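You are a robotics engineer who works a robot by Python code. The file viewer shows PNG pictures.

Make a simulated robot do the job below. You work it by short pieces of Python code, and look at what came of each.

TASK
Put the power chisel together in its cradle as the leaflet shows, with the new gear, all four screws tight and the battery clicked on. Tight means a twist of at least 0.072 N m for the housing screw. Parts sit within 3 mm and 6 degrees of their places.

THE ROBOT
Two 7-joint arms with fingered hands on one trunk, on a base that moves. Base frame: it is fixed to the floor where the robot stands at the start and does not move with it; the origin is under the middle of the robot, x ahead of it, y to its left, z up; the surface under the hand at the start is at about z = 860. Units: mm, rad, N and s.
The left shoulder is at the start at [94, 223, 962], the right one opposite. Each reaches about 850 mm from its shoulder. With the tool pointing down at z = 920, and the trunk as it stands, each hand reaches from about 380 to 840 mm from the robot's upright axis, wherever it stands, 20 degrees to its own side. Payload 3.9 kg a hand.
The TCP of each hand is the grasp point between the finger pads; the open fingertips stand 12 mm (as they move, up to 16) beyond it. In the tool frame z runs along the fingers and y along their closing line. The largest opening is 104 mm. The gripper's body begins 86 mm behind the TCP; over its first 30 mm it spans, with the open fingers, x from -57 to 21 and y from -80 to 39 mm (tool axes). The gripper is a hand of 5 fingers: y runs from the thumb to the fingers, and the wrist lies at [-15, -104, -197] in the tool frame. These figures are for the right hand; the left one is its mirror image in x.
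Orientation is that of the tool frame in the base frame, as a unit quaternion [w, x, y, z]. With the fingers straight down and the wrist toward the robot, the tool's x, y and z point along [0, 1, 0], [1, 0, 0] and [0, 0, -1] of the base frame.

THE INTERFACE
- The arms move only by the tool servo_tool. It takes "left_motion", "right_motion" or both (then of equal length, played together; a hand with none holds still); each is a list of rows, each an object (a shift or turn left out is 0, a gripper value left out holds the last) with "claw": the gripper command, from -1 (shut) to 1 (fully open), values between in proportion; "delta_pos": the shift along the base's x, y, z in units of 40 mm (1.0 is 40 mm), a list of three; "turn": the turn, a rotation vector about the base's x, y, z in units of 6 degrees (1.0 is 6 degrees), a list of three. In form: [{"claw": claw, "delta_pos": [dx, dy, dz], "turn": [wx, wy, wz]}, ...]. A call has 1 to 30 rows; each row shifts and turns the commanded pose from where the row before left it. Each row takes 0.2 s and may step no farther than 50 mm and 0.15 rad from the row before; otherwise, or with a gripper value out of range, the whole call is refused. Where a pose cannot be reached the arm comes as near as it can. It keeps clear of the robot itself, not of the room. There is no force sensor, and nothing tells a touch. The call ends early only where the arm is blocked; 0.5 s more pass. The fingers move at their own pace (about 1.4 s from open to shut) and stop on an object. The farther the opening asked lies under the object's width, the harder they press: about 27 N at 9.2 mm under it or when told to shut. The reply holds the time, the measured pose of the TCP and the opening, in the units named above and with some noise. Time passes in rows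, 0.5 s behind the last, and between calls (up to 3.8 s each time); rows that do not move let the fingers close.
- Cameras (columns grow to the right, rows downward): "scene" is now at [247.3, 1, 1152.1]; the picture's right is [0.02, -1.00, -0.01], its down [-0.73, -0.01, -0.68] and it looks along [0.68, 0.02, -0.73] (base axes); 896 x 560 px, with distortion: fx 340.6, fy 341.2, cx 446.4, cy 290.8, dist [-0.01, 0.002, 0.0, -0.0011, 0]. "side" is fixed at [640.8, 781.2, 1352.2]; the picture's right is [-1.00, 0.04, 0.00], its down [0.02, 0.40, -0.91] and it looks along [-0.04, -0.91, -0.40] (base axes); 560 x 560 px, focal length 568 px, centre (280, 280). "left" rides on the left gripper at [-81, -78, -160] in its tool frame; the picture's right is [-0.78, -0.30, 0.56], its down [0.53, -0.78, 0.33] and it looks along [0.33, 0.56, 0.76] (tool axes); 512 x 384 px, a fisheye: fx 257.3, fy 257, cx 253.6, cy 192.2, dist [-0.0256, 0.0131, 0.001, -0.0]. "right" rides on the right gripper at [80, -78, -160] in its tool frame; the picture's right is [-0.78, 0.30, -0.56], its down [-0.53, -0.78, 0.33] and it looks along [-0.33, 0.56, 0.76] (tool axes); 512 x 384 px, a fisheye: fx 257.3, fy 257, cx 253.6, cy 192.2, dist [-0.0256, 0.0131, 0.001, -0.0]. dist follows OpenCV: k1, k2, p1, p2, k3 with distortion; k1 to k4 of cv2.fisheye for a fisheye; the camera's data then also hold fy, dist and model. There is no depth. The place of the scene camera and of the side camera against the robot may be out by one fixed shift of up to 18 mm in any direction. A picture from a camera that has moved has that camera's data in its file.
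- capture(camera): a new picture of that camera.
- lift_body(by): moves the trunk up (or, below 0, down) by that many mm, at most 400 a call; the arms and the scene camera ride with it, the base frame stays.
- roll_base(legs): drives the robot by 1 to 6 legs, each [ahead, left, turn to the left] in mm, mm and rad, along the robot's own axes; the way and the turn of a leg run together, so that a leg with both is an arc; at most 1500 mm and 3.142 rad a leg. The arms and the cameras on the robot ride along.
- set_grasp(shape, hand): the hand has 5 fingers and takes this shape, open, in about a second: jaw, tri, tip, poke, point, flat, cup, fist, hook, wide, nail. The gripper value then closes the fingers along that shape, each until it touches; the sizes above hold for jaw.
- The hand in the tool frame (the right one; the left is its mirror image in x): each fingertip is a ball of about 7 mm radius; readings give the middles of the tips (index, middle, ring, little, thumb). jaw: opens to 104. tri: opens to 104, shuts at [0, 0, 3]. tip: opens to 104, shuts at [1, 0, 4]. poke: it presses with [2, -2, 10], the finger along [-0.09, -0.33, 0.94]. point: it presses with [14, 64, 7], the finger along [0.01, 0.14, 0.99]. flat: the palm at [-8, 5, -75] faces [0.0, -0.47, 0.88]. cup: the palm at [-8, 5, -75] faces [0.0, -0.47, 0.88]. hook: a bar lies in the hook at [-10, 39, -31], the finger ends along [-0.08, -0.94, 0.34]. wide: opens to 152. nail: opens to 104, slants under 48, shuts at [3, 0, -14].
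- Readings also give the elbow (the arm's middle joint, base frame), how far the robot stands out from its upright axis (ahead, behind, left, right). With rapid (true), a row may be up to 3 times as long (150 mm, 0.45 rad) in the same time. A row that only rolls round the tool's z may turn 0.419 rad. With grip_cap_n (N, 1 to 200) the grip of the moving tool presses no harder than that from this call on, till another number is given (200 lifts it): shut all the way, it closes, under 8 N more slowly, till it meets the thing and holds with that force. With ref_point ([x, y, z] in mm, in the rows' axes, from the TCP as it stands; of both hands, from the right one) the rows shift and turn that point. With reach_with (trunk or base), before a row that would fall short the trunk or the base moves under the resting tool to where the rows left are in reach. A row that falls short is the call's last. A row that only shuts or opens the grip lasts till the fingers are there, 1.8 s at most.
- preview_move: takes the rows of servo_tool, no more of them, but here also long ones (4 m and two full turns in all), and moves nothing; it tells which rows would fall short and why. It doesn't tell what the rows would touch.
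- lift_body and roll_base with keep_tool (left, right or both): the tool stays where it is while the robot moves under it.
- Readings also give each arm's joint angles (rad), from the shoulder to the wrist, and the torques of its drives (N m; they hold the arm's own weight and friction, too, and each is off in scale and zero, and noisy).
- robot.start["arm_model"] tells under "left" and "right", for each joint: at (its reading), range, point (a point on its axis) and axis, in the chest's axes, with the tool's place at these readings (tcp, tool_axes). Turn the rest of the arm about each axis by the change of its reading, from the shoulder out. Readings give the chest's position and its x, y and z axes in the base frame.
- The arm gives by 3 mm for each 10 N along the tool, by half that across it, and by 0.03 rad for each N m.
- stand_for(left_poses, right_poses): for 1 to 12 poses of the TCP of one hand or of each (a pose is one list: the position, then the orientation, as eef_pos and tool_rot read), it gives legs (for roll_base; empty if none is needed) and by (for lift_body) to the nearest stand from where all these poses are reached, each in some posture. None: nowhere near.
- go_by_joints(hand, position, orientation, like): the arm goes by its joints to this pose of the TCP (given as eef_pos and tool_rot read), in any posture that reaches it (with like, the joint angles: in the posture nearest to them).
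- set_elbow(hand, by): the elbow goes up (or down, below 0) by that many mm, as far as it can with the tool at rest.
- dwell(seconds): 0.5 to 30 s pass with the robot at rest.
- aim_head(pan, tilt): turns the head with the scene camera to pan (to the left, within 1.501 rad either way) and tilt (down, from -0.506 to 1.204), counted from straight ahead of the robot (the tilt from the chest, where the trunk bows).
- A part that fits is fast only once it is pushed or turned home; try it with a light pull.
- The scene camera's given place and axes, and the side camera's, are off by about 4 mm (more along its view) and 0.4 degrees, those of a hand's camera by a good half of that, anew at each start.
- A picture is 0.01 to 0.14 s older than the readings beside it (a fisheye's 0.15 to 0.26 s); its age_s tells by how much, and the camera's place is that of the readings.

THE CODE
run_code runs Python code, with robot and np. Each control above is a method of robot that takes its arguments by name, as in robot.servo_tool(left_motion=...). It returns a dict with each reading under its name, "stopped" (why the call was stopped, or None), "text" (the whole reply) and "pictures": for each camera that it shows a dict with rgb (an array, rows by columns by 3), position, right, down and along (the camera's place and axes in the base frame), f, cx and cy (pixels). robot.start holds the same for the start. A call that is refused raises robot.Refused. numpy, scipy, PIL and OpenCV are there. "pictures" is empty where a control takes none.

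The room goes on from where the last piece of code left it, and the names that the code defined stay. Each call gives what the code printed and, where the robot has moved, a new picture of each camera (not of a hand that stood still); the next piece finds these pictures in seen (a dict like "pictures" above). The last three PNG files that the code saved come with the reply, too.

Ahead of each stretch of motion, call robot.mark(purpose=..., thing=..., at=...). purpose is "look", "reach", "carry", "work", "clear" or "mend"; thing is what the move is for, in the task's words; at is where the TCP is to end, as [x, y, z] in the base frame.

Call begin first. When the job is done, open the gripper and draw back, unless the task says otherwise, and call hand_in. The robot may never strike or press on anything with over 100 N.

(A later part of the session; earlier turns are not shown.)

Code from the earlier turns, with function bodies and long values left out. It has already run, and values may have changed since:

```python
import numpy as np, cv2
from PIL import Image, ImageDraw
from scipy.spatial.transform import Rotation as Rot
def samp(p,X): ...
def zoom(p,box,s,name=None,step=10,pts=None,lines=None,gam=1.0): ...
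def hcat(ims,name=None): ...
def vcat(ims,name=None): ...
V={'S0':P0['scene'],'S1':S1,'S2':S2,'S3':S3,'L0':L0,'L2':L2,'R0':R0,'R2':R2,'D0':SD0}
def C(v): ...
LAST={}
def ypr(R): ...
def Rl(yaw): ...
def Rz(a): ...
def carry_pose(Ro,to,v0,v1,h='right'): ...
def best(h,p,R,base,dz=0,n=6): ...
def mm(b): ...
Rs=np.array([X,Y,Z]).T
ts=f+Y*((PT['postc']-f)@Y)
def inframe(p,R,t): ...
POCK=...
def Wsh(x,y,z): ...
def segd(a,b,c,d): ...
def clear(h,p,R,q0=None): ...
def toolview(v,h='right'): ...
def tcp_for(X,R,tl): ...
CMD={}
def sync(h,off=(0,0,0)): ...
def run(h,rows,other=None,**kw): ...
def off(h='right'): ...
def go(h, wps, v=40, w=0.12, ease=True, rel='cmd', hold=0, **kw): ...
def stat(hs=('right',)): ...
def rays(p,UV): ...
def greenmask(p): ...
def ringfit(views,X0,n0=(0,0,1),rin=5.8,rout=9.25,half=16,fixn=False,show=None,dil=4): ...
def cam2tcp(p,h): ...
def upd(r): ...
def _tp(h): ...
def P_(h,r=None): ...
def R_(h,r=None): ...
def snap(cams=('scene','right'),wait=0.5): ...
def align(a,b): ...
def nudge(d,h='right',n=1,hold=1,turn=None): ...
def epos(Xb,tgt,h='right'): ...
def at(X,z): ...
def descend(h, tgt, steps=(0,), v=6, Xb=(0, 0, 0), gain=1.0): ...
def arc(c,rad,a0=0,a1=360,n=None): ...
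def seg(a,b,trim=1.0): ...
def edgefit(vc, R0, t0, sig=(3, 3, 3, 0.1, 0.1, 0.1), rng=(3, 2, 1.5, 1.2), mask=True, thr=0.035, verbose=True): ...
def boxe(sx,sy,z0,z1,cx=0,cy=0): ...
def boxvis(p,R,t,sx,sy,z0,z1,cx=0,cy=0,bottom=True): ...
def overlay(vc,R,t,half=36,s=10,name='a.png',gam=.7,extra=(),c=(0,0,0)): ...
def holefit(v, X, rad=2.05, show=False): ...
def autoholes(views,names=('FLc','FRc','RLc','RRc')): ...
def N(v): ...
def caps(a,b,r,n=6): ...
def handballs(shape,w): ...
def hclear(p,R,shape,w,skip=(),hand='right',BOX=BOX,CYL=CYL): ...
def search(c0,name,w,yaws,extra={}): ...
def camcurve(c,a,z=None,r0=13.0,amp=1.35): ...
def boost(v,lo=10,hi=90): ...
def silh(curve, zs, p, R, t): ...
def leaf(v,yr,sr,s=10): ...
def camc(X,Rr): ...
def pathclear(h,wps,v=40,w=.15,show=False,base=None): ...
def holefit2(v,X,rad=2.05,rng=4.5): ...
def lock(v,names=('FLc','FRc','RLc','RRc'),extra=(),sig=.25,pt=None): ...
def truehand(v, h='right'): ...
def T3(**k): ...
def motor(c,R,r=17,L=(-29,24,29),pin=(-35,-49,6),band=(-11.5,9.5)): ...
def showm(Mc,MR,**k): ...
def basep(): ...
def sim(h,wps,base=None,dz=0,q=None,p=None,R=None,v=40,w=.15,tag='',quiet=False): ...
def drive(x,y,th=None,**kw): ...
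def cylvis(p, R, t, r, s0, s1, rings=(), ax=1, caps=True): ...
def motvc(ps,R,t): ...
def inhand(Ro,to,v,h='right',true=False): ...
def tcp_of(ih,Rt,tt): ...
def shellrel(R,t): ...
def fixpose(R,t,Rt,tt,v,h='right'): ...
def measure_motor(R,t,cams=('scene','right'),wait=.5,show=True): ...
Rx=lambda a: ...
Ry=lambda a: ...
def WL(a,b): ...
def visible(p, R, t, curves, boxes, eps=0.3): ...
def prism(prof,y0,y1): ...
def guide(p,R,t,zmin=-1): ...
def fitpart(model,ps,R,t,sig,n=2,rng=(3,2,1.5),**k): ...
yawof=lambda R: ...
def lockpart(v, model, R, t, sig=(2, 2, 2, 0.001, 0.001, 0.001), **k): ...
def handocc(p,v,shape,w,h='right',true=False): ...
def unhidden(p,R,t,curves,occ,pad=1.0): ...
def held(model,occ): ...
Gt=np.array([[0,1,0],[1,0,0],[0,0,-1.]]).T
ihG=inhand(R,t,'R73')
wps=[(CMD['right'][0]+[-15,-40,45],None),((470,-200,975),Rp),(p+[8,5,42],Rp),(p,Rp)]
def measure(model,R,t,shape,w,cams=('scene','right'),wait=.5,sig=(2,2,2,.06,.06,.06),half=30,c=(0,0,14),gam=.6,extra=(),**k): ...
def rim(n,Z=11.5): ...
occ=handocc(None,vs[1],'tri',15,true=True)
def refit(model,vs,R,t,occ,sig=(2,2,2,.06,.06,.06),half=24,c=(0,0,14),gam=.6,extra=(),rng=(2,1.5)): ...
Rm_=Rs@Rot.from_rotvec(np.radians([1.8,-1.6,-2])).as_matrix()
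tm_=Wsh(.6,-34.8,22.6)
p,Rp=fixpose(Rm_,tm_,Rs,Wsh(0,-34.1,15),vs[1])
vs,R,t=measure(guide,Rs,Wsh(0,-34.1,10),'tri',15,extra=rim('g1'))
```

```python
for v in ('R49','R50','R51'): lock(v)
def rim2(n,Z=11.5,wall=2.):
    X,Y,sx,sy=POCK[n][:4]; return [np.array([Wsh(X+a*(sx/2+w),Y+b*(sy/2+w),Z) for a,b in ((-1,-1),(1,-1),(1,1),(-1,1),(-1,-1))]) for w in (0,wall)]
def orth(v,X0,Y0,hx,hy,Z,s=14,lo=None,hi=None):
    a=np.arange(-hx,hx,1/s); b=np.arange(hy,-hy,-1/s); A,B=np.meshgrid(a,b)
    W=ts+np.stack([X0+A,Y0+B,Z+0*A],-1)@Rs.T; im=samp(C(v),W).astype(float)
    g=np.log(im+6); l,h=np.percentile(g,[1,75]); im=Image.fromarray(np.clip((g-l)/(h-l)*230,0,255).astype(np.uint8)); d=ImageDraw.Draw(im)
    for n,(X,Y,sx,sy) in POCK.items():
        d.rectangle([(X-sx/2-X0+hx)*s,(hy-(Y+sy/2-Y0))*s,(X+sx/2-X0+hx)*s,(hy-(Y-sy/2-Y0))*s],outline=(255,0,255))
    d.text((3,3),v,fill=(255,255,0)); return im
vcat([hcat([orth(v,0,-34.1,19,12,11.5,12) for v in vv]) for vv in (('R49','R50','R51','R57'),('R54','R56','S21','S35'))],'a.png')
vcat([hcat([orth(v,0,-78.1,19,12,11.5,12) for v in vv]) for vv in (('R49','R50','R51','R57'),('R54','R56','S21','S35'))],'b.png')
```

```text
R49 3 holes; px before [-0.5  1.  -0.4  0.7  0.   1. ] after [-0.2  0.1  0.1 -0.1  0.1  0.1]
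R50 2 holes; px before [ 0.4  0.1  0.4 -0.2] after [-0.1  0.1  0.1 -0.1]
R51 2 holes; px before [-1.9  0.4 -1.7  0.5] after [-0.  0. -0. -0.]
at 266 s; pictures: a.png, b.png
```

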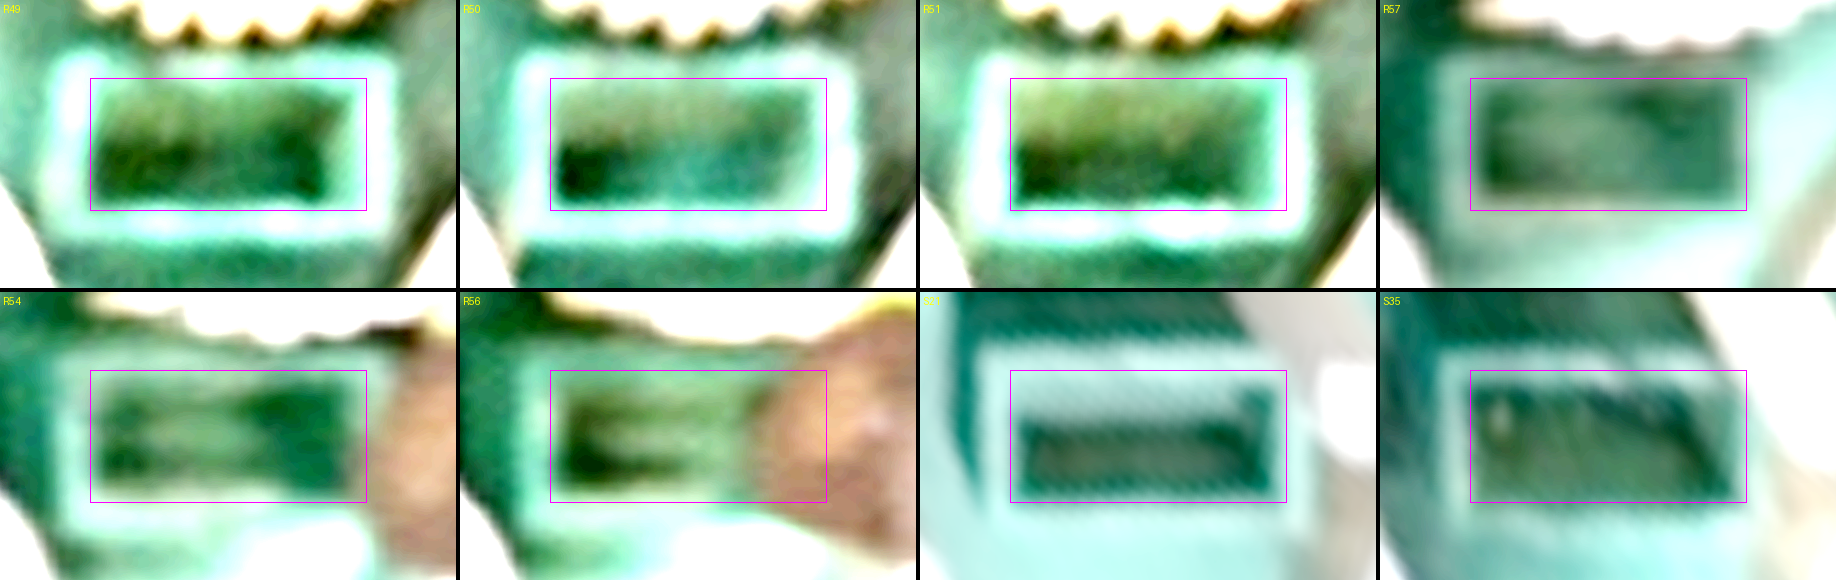

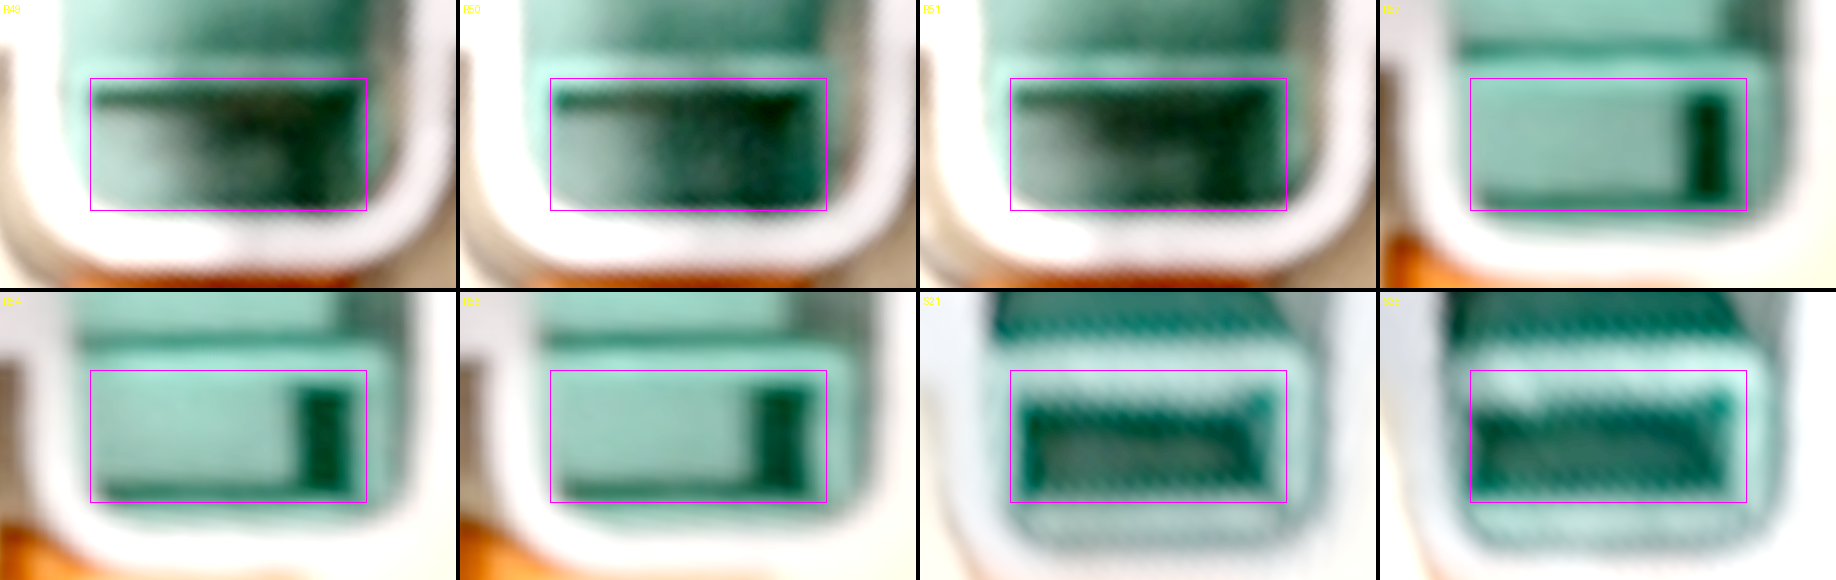

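```python
def stackocc():
    Cn=[];r=[]
    for z,rad in ((36,11),(32,11),(27,13.5)):
        for a in np.radians(np.arange(0,360,20)): Cn.append(Wsh((rad-3)*np.cos(a),(rad-3)*np.sin(a),z)); r.append(3.)
    Cn+= [Wsh(0,0,36),Wsh(0,0,30)]; r+=[6,9]
    return np.array(Cn),np.array(r)
def joinocc(*o): return np.vstack([a[0] for a in o]),np.concatenate([a[1] for a in o])
occ=joinocc(handocc(None,vs[1],'tri',15,true=True),stackocc())
R,t=refit(guide,vs,R,t,occ,extra=rim('g1'),gam=1.)
occ=joinocc(handocc(None,'R74','tri',15,true=True),stackocc())
R4,t4,_=fitpart(held(guide,occ),[C('S74'),C('R74')],Rm_,tm_,(2,2,2,.06,.06,.06)); shellrel(R4,t4)
for v,(a,b) in (('R74',(R4,t4)),('R75',(R,t))):
    ih=inhand(a,b,v,true=True); print(v,ih[1],np.degrees(Rot.from_matrix(Gt.T@ih[0]).as_rotvec()))
hcat([zoom(V[v],(215,212,265,262),18,step=5) for v in ('R74','R75')],'b.png')
```

```text
edgefit n 123 med 0.6 d [ 0.29 -0.01  0.05] [ 0.15 -0.73  0.02] sd [0.28 0.19 0.31] [0.69 0.71 0.83]
shell xyz [  0.81 -34.45  11.64] rot xyz deg [ 2.41  1.56 -0.81]
edgefit n 152 med 0.58 d [-0.04 -0.07  0.08] [-0.34  0.24  0.05] sd [0.27 0.15 0.21] [0.61 0.73 0.56]
shell xyz [  0.86 -34.96  22.59] rot xyz deg [ 2.01 -1.85 -2.44]
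R74 [-0.51 -1.11 23.01] [-3.11  2.41 -3.83]
R75 [-0.43 -0.67 22.34] [-0.69  4.69 -4.08]
at 266 s; pictures: a.png, b.png
```

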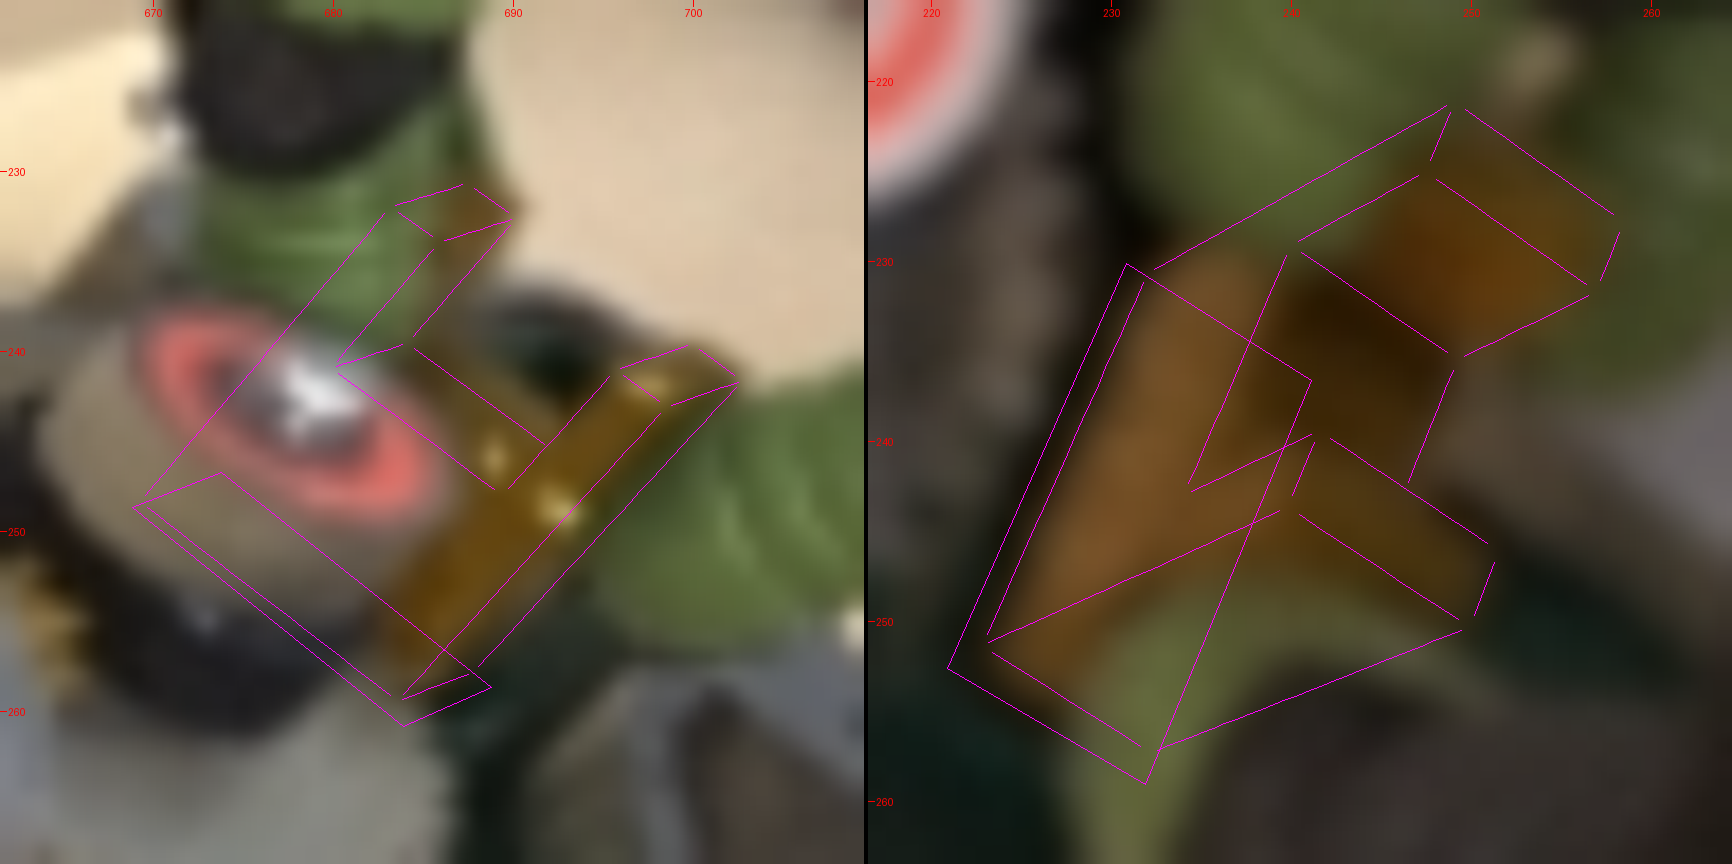

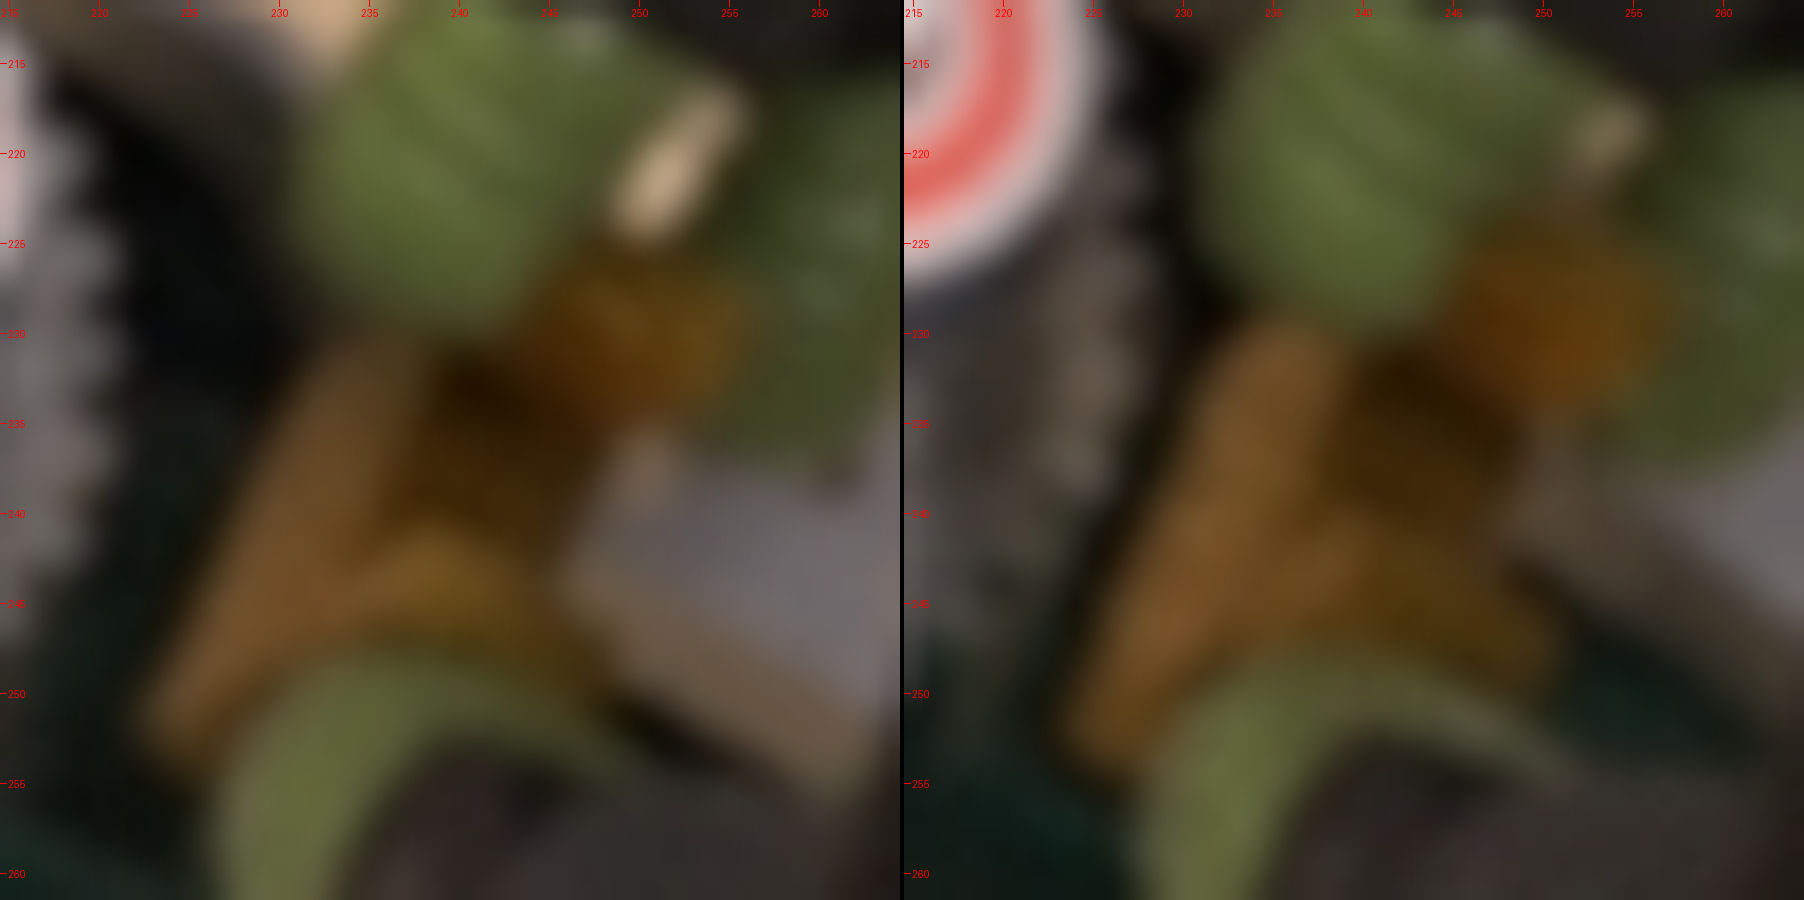

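```python
Rm_=Rs@Rot.from_rotvec(np.radians([2.,1.,-.6])).as_matrix(); tm_=Wsh(.3,-35.0,11.5)
p,Rp=fixpose(Rm_,tm_,Rs,Wsh(-.1,-34.1,11.5),vs[1])
go('right',[(p+[0,0,2.2],Rp)],v=3,w=.05,ease=False,hold=1)
go('right',[(p+[0,0,-2.],Rp)],v=2.2,w=.05,ease=False,hold=1)
def measure(model,R,t,shape,w,cams=('scene','right'),wait=.5,sig=(2,2,2,.06,.06,.06),half=30,c=(0,0,14),gam=.8,extra=(),occ2=None,**k):
    vs=snap(cams,wait=wait)
    for v in vs: lock(v)
    occ=handocc(None,vs[1],shape,w,true=True)
    if occ2 is not None: occ=joinocc(occ,occ2)
    if t is None: P,Rh=truehand(vs[1]); R,t=Rh@R[0],P+Rh@R[1]
    R,t,vc=fitpart(held(model,occ),[C(v) for v in vs],R,t,sig,**k)
    shellrel(R,t); print('hand true-cmd',truehand(vs[1])[0]-CMD['right'][0],'open',LAST['right_opening'])
    overlay([(p,model(p,R,t)) for p,_ in vc],R,t,half=half,s=int(450/half) if len(vs)==2 else int(310/half),c=c,gam=gam,extra=extra)
    return vs,R,t
ihG=inhand(R,t,vs[1],true=True)
vs,R,t=measure(guide,ihG,None,'tri',15,extra=rim('g1'),occ2=stackocc())
```

```text
rows 1 err [-0.17 -1.76  2.38] [-0.02 -0.25 -0.27] meas-cmd [-0.17 -1.76  2.38] [-0.02 -0.25 -0.27]
rows 2 err [-1.18 -2.12  3.6 ] [ 0.02 -0.23 -0.31] meas-cmd [-1.18 -2.12  3.6 ] [ 0.02 -0.23 -0.31]
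views ['S76', 'R76']
S76 3 holes; px before [ 0.9  0.3  0.5 -0.2  0.7 -0.1] after [ 0.1  0.3 -0.1 -0.2  0.1 -0.1]
R76 4 holes; px before [ 0.7  0.7  1.2  0.9  0.6 -0.5  1.  -0.2] after [-0.1 -0.1  0.2  0.2 -0.  -0.1 -0.   0.1]
edgefit n 82 med 0.94 d [ 0.38 -0.37 -0.25] [-0.35  1.05  1.51] sd [0.45 0.44 0.4 ] [1.25 0.85 1.73]
shell xyz [ -0.68 -32.95   9.12] rot xyz deg [10.06  8.31  1.02]
hand true-cmd [-1.67 -2.78  4.21] open 16.4
at 269 s; pictures: scene, side, a.png
```

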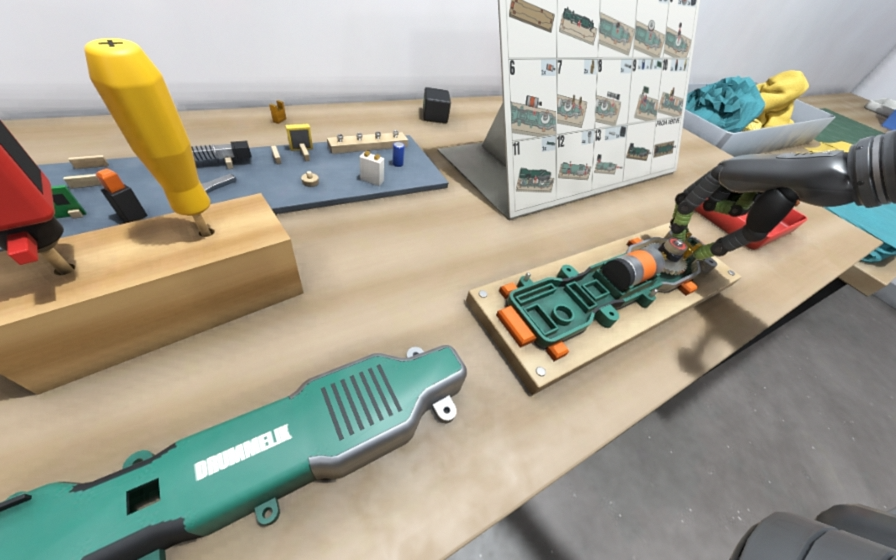

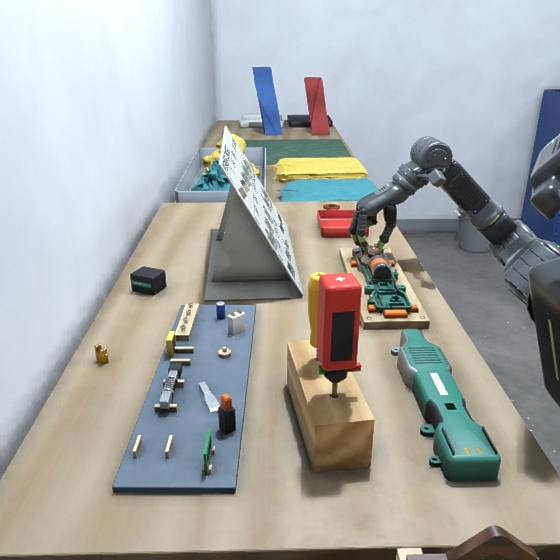

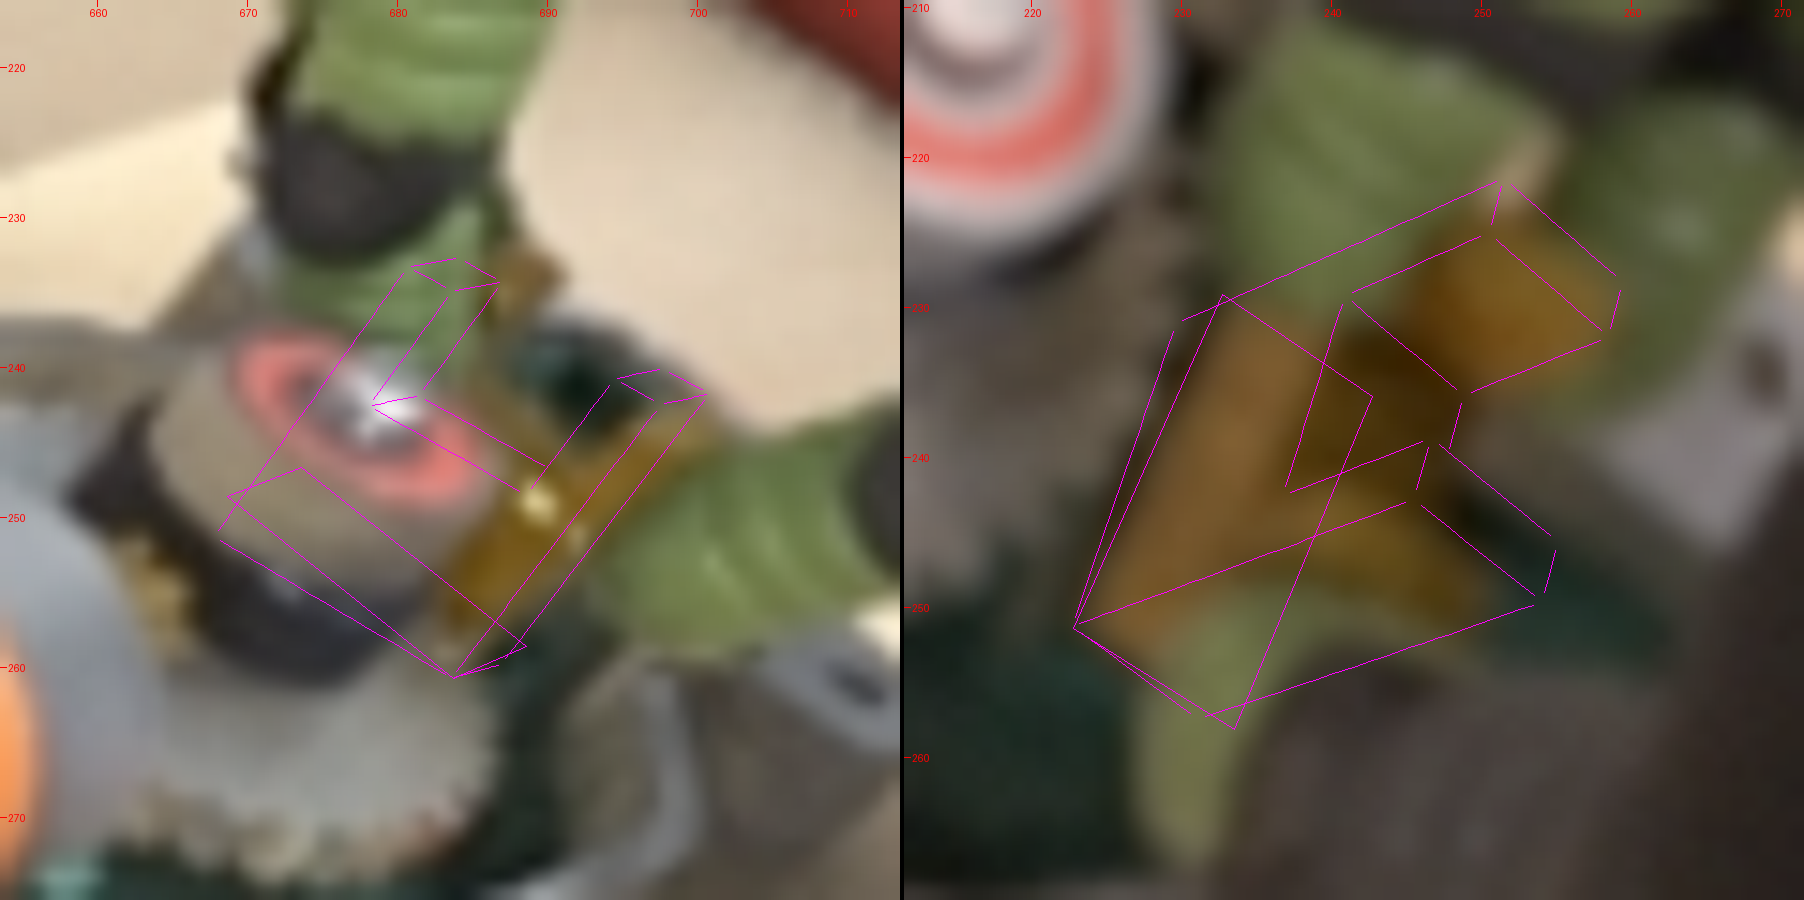

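```python
occ=joinocc(handocc(None,vs[1],'tri',15,true=True),stackocc())
def fit2(model,ps,R,t,sig,rng=(2.5,1.5,1.2),**k):
    # one prior for all rounds
    vc=[(p,model(p,R,t,**k)) for p in ps]; R,t=edgefit(vc,R,t,sig=sig,rng=rng); return R,t,vc
R,t,vc=fit2(held(guide,occ),[C(v) for v in vs],Rs@Rx(0),Wsh(-.5,-34.6,9.5),(1,1,1.5,.025,.025,.025)); shellrel(R,t)
overlay([(p,guide(p,R,t)) for p,_ in vc],R,t,half=24,s=18,c=(0,0,14),gam=.8,extra=rim('g1'))
for v in ('R74','R75','R76'): print(v,Rs.T@(truehand(v)[0]-ts),ypr(truehand(v)[1]),V[v]['rd']['right_joint torques'],V[v]['rd']['right_fingertips'])
```

```text
edgefit n 124 med 0.89 d [ 0.91 -0.17 -0.92] [ 2.12 -0.96  0.23] sd [0.43 0.2  0.39] [0.69 0.93 0.81]
shell xyz [  0.41 -34.77   8.58] rot xyz deg [ 2.12 -0.96  0.23]
R74 [  0.21 -36.46  45.57] [ 0.14 -4.45  4.96] [2.11, -6.06, 4.87, 0.39, 0.15, 1.1, 0.02] [[8.6, 11.3, 3.0], [-8.9, 14.0, 4.1], [-25.5, -5.0, -65.0], [-37.1, -4.8, -70.7], [-0.3, -17.0, 2.5]]
R75 [  0.24 -35.25  33.98] [ 2.   -3.3   3.04] [-0.22, -5.66, 2.86, 0.44, 0.29, 0.18, 0.03] [[7.5, 11.5, 2.5], [-8.9, 12.9, 2.7], [-25.3, -5.2, -66.0], [-37.2, -5.1, -70.5], [-0.8, -16.0, 2.3]]
R76 [ -0.96 -34.06  32.38] [ 2.71 -4.14  1.12] [0.17, -5.66, 2.87, 0.89, 0.5, 0.46, 0.03] [[7.7, 11.3, 2.8], [-9.0, 12.8, 3.0], [-24.7, -4.8, -65.2], [-37.1, -4.7, -69.9], [-0.9, -16.8, 2.4]]
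at 269 s; pictures: a.png
```

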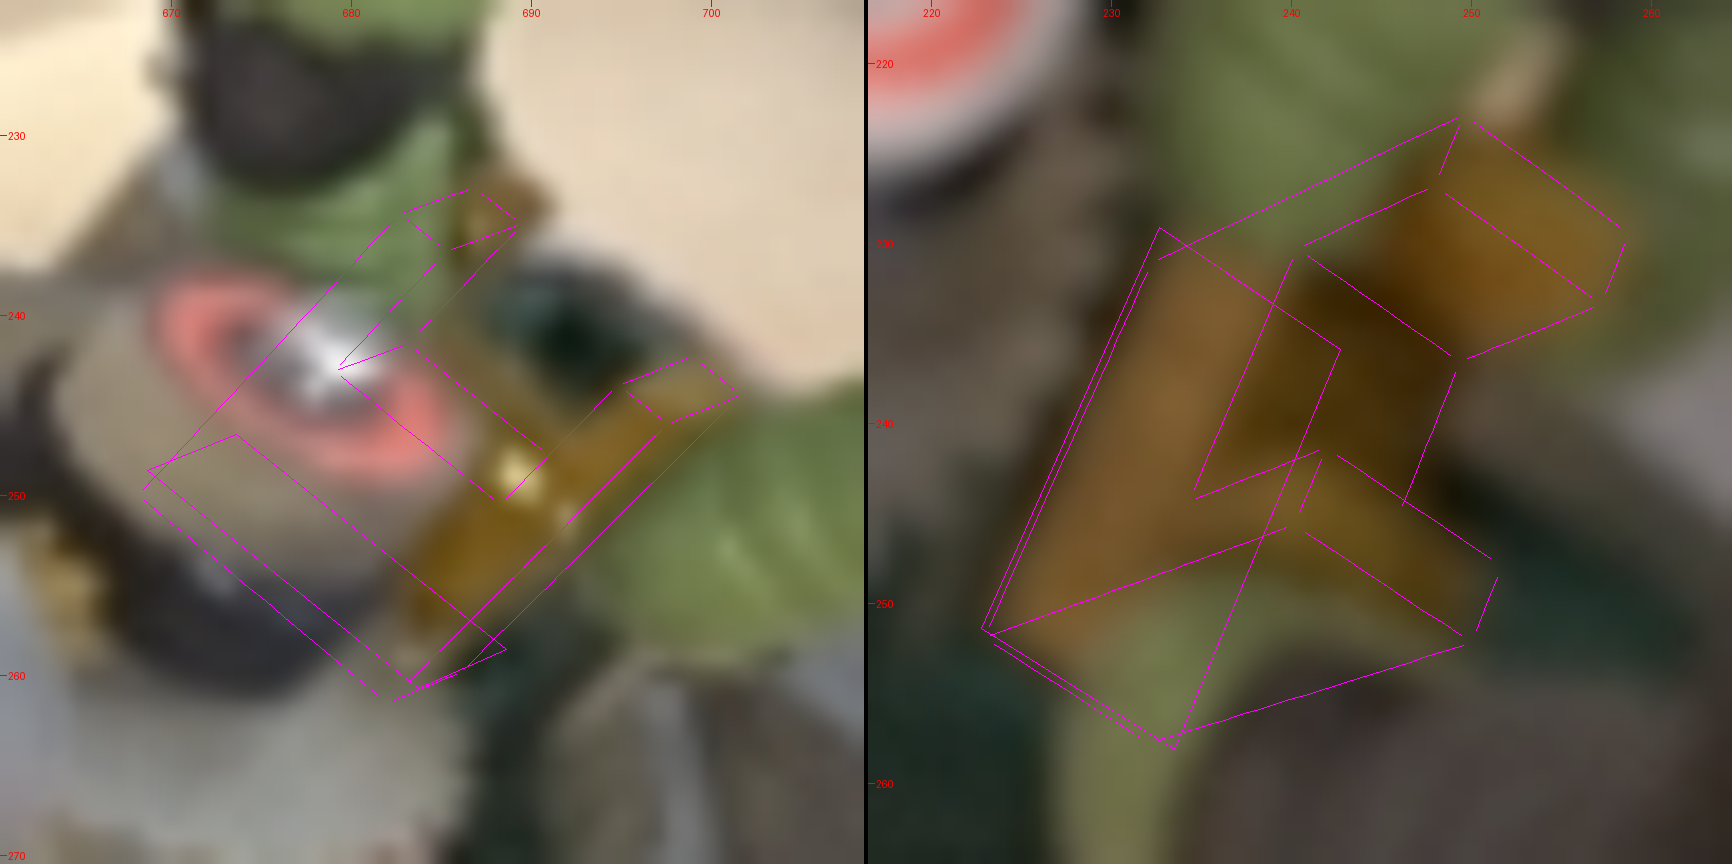

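```python
hcat([zoom(C(v),b,22,step=2,gam=.7) for v,b in (('S76',(678,226,710,262)),('R76',(220,218,262,260)))],'a.png')
sh=lambda X:Rs.T@(np.array(X)-ts)
for nm,a,b in (('far',(688.3,233.8),(253,228.5)),('near',(699.3,243.8),(244.8,248))):
    X,e=T3(S76=a,R76=b); print(nm,sh(X),e)
for rx in (0,4,8):
  for ry in (-8,-4,0):
    R,t,vc=fit2(held(guide,occ),[C(v) for v in vs],Rs@Rx(rx)@Ry(ry),Wsh(.5,-34.3,10.3),(1,1,1.,.03,.03,.03),rng=(1.5,1.2)); shellrel(R,t)
```

```text
far [  6.93 -34.3   37.7 ] [[0.1, 0.3], [0.3, -0.4]]
near [-10.17 -34.82  35.8 ] [[0.2, 0.5], [0.5, -0.7]]
edgefit n 102 med 0.73 d [0.02 0.08 0.22] [ 1.93 -1.34  1.12] sd [0.31 0.17 0.37] [0.77 1.02 0.97]
shell xyz [  0.49 -34.22  10.52] rot xyz deg [ 1.85 -9.34  1.26]
edgefit n 120 med 0.66 d [0.33 0.02 0.34] [ 0.76 -0.24  0.42] sd [0.29 0.18 0.37] [0.67 0.75 0.74]
shell xyz [  0.8  -34.28  10.67] rot xyz deg [ 0.74 -4.24  0.45]
edgefit n 120 med 0.64 d [0.3  0.07 0.5 ] [ 1.06 -4.33 -0.01] sd [0.3  0.18 0.38] [0.69 0.75 0.71]
shell xyz [  0.8  -34.23  10.8 ] rot xyz deg [ 1.06 -4.33 -0.01]
edgefit n 99 med 0.64 d [0.11 0.32 0.67] [-1.62 -2.77  2.93] sd [0.35 0.18 0.37] [0.63 0.9  0.97]
shell xyz [  0.52 -34.03  11.  ] rot xyz deg [  2.17 -10.86   2.44]
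edgefit n 113 med 0.59 d [ 0.42 -0.04 -0.23] [-1.62  0.19 -0.66] sd [0.29 0.19 0.36] [0.59 0.69 0.75]
shell xyz [  0.93 -34.33  10.1 ] rot xyz deg [ 2.41 -3.78 -0.85]
edgefit n 109 med 0.64 d [0.15 0.11 0.18] [-2.25 -3.44  0.18] sd [0.3  0.19 0.35] [0.71 0.7  0.77]
shell xyz [  0.65 -34.2   10.49] rot xyz deg [ 1.74 -3.44  0.06]
edgefit n 83 med 0.77 d [0.61 1.06 1.61] [-0.51 -3.41  3.78] sd [0.37 0.32 0.58] [0.95 1.04 1.18]
shell xyz [  0.88 -33.49  12.11] rot xyz deg [  7.2  -11.65   2.94]
edgefit n 95 med 0.66 d [-0.19  0.97  1.46] [-1.97 -0.    1.17] sd [0.3  0.25 0.4 ] [0.75 0.75 0.91]
shell xyz [  0.21 -33.54  11.86] rot xyz deg [ 5.99 -4.07  0.82]
edgefit n 81 med 0.48 d [-0.55  0.99  1.4 ] [-0.38 -1.13 -0.78] sd [0.31 0.22 0.35] [0.61 0.98 0.8 ]
shell xyz [ -0.05 -33.52  11.82] rot xyz deg [ 7.62 -1.07 -0.86]
at 269 s; pictures: a.png
```

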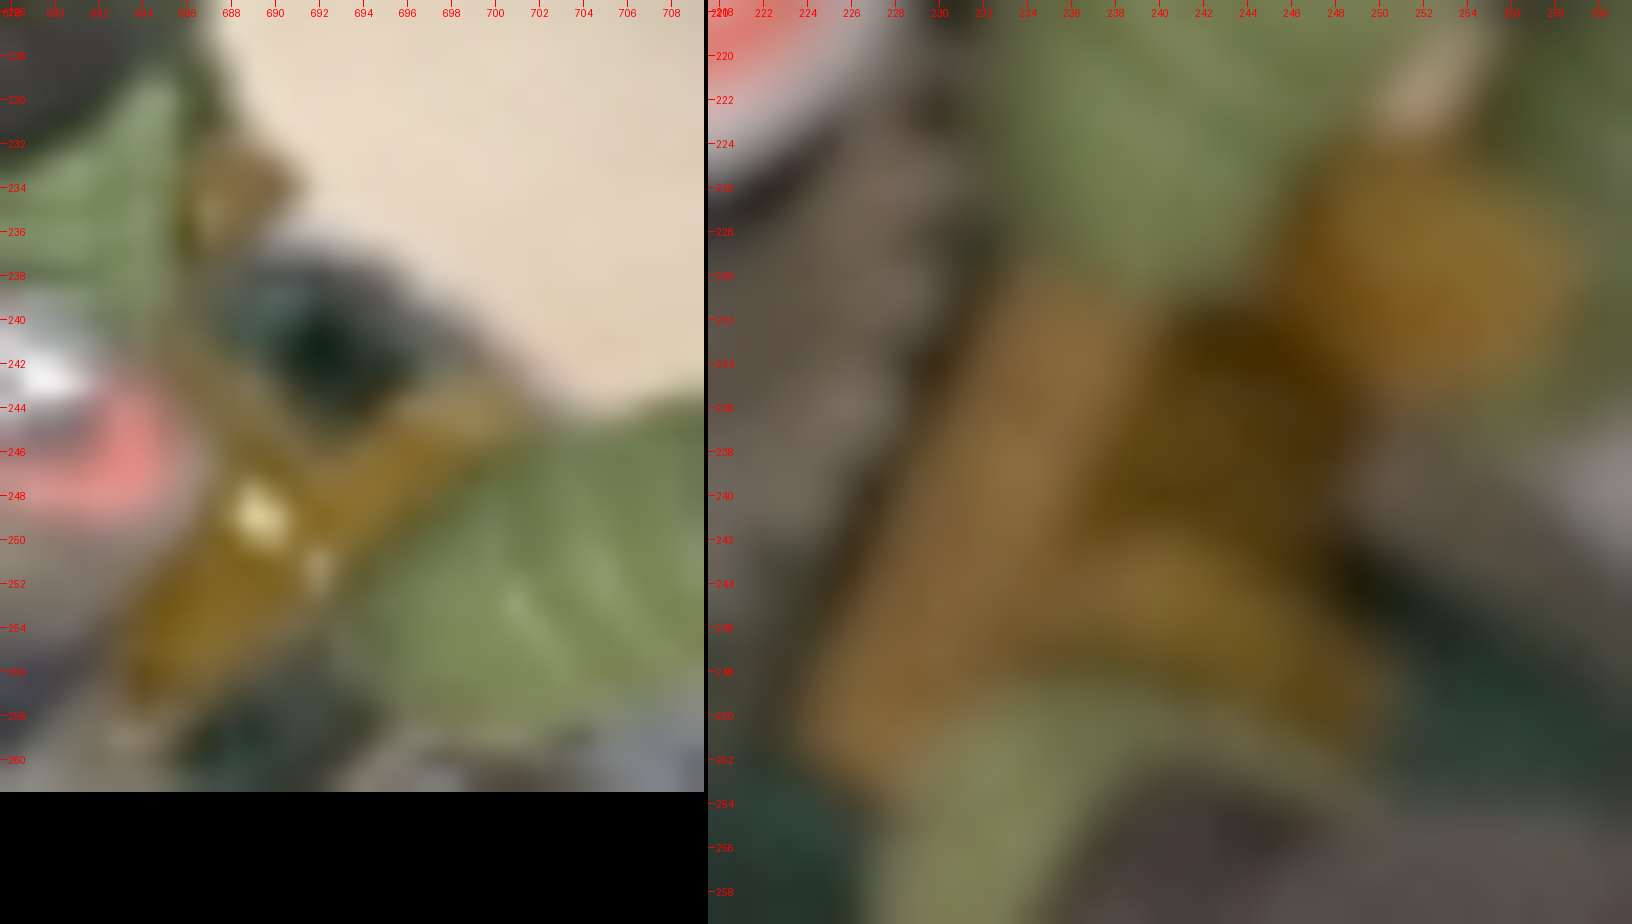

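```python
run('right',[{'delta_pos':[0,0,1.6/40]},{'delta_pos':[0,0,0]},{'delta_pos':[0,0,0],'turn':[0,3/6,0]},{'delta_pos':[0,0,0]}])
print(LAST['right_joint torques'])
run('right',[{'delta_pos':[0,0,-1.5/40]},{'delta_pos':[0,0,-1.5/40]},{'delta_pos':[0,0,0]}]); print(LAST['right_joint torques'])
vs=snap()
for v in vs: lock(v)
P,Rh=truehand(vs[1]); print(sh(P),P-CMD['right'][0],LAST['right_joint torques'])
occ=joinocc(handocc(None,vs[1],'tri',15,true=True),stackocc())
R,t,vc=fit2(held(guide,occ),[C(v) for v in vs],Rs@Rx(1)@Ry(-1),Wsh(0,-34.2,sh(P)[2]-22.3),(1,1,1.,.03,.03,.03),rng=(2,1.5,1.2)); shellrel(R,t)
overlay([(p,guide(p,R,t)) for p,_ in vc],R,t,half=24,s=18,c=(0,0,14),gam=.8,extra=rim('g1'))
```

```text
[0.31, -5.86, 3.4, 0.67, 0.49, 0.45, 0.03]
[-0.24, -5.14, 2.34, 1.17, 0.4, 0.0, 0.05]
views ['S77', 'R77']
S77 3 holes; px before [ 0.9  0.4  0.5 -0.1  0.6 -0.2] after [ 0.1  0.3 -0.1 -0.2  0.1 -0.1]
R77 3 holes; px before [-0.2  1.4  0.4 -0.   0.5  0.3] after [-0.1  0.2  0.1 -0.2 -0.   0. ]
[ -0.01 -33.99  32.01] [-0.71 -2.73  5.24] [0.35, -5.12, 2.04, 0.9, 0.43, 0.12, -0.03]
edgefit n 112 med 0.74 d [-0.2  -0.95 -1.77] [-0.86  3.17  0.18] sd [0.38 0.23 0.33] [0.71 0.84 0.83]
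shell xyz [ -0.17 -35.12   7.91] rot xyz deg [0.14 2.17 0.19]
at 271 s; pictures: scene, side, a.png
```

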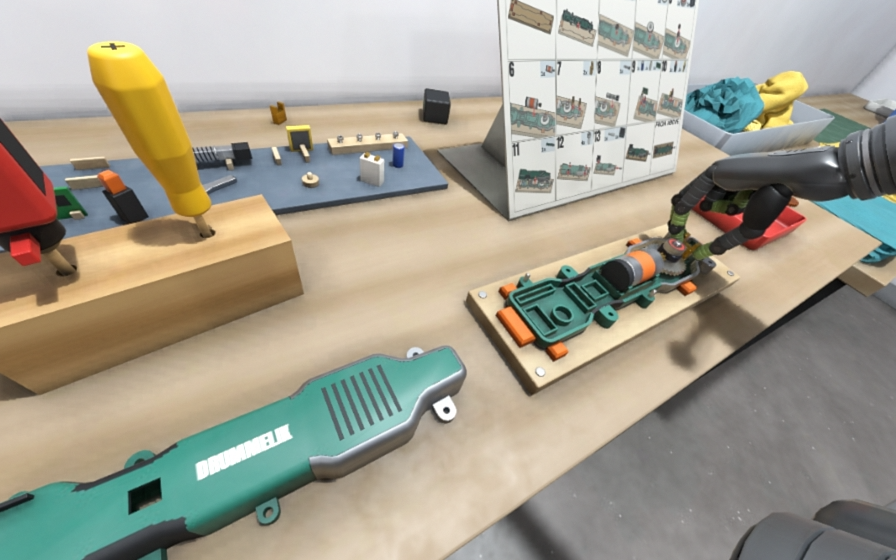

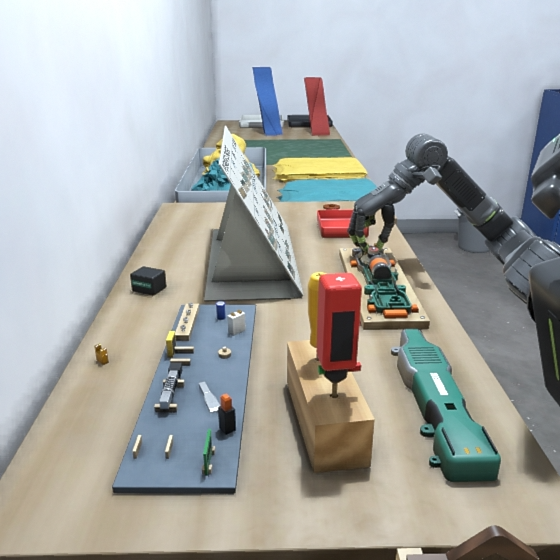

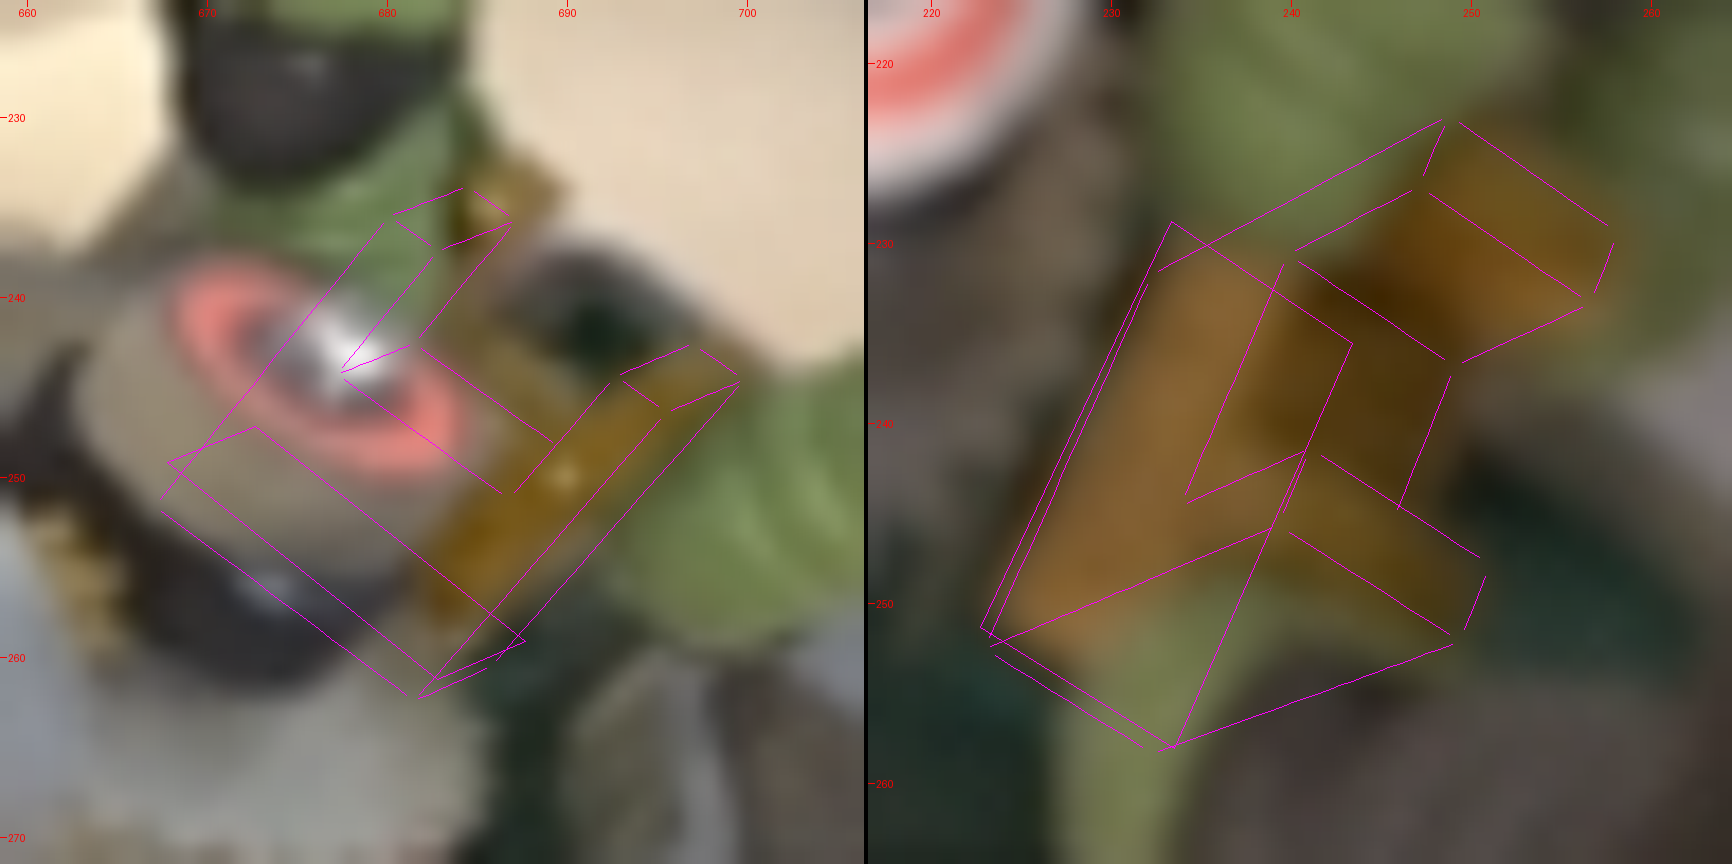

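```python
nudge([0,0,4.5],n=2,hold=1)
vs=snap()
for v in vs: lock(v)
P,Rh=truehand(vs[1]); print(sh(P),P-CMD['right'][0],LAST['right_joint torques'])
occ=joinocc(handocc(None,vs[1],'tri',15,true=True),stackocc())
R,t,vc=fit2(held(guide,occ),[C(v) for v in vs],Rs@Rx(1)@Ry(-1),Wsh(0,-34.2,sh(P)[2]-21.5),(1,1,.7,.03,.03,.03),rng=(1.5,1.2)); shellrel(R,t)
overlay([(p,guide(p,R,t)) for p,_ in vc],R,t,half=24,s=18,c=(0,0,14),gam=.8,extra=rim('g1'))
hcat([zoom(C(v),b,22,step=2,gam=.7) for v,b in ((vs[0],(678,226,710,262)),(vs[1],(220,218,262,260)))],'b.png')
```

```text
views ['S78', 'R78']
S78 3 holes; px before [ 0.9  0.4  0.5 -0.1  0.7 -0.1] after [ 0.1  0.3 -0.1 -0.2  0.1 -0.1]
R78 4 holes; px before [ 0.2  2.6  0.9  2.5 -0.5  0.4  0.1  0.3] after [-0.2 -0.   0.2  0.2  0.  -0.1 -0.  -0. ]
[ -0.71 -34.15  33.44] [-1.41 -2.87  2.17] [1.71, -5.05, 3.9, 0.44, 0.3, 0.67, 0.01]
edgefit n 113 med 0.68 d [ 0.46  0.16 -0.55] [-0.03  0.59 -1.11] sd [0.26 0.17 0.35] [0.69 0.76 0.78]
shell xyz [  0.47 -34.03  11.4 ] rot xyz deg [ 0.98 -0.4  -1.11]
at 272 s; pictures: scene, side, a.png, b.png
```

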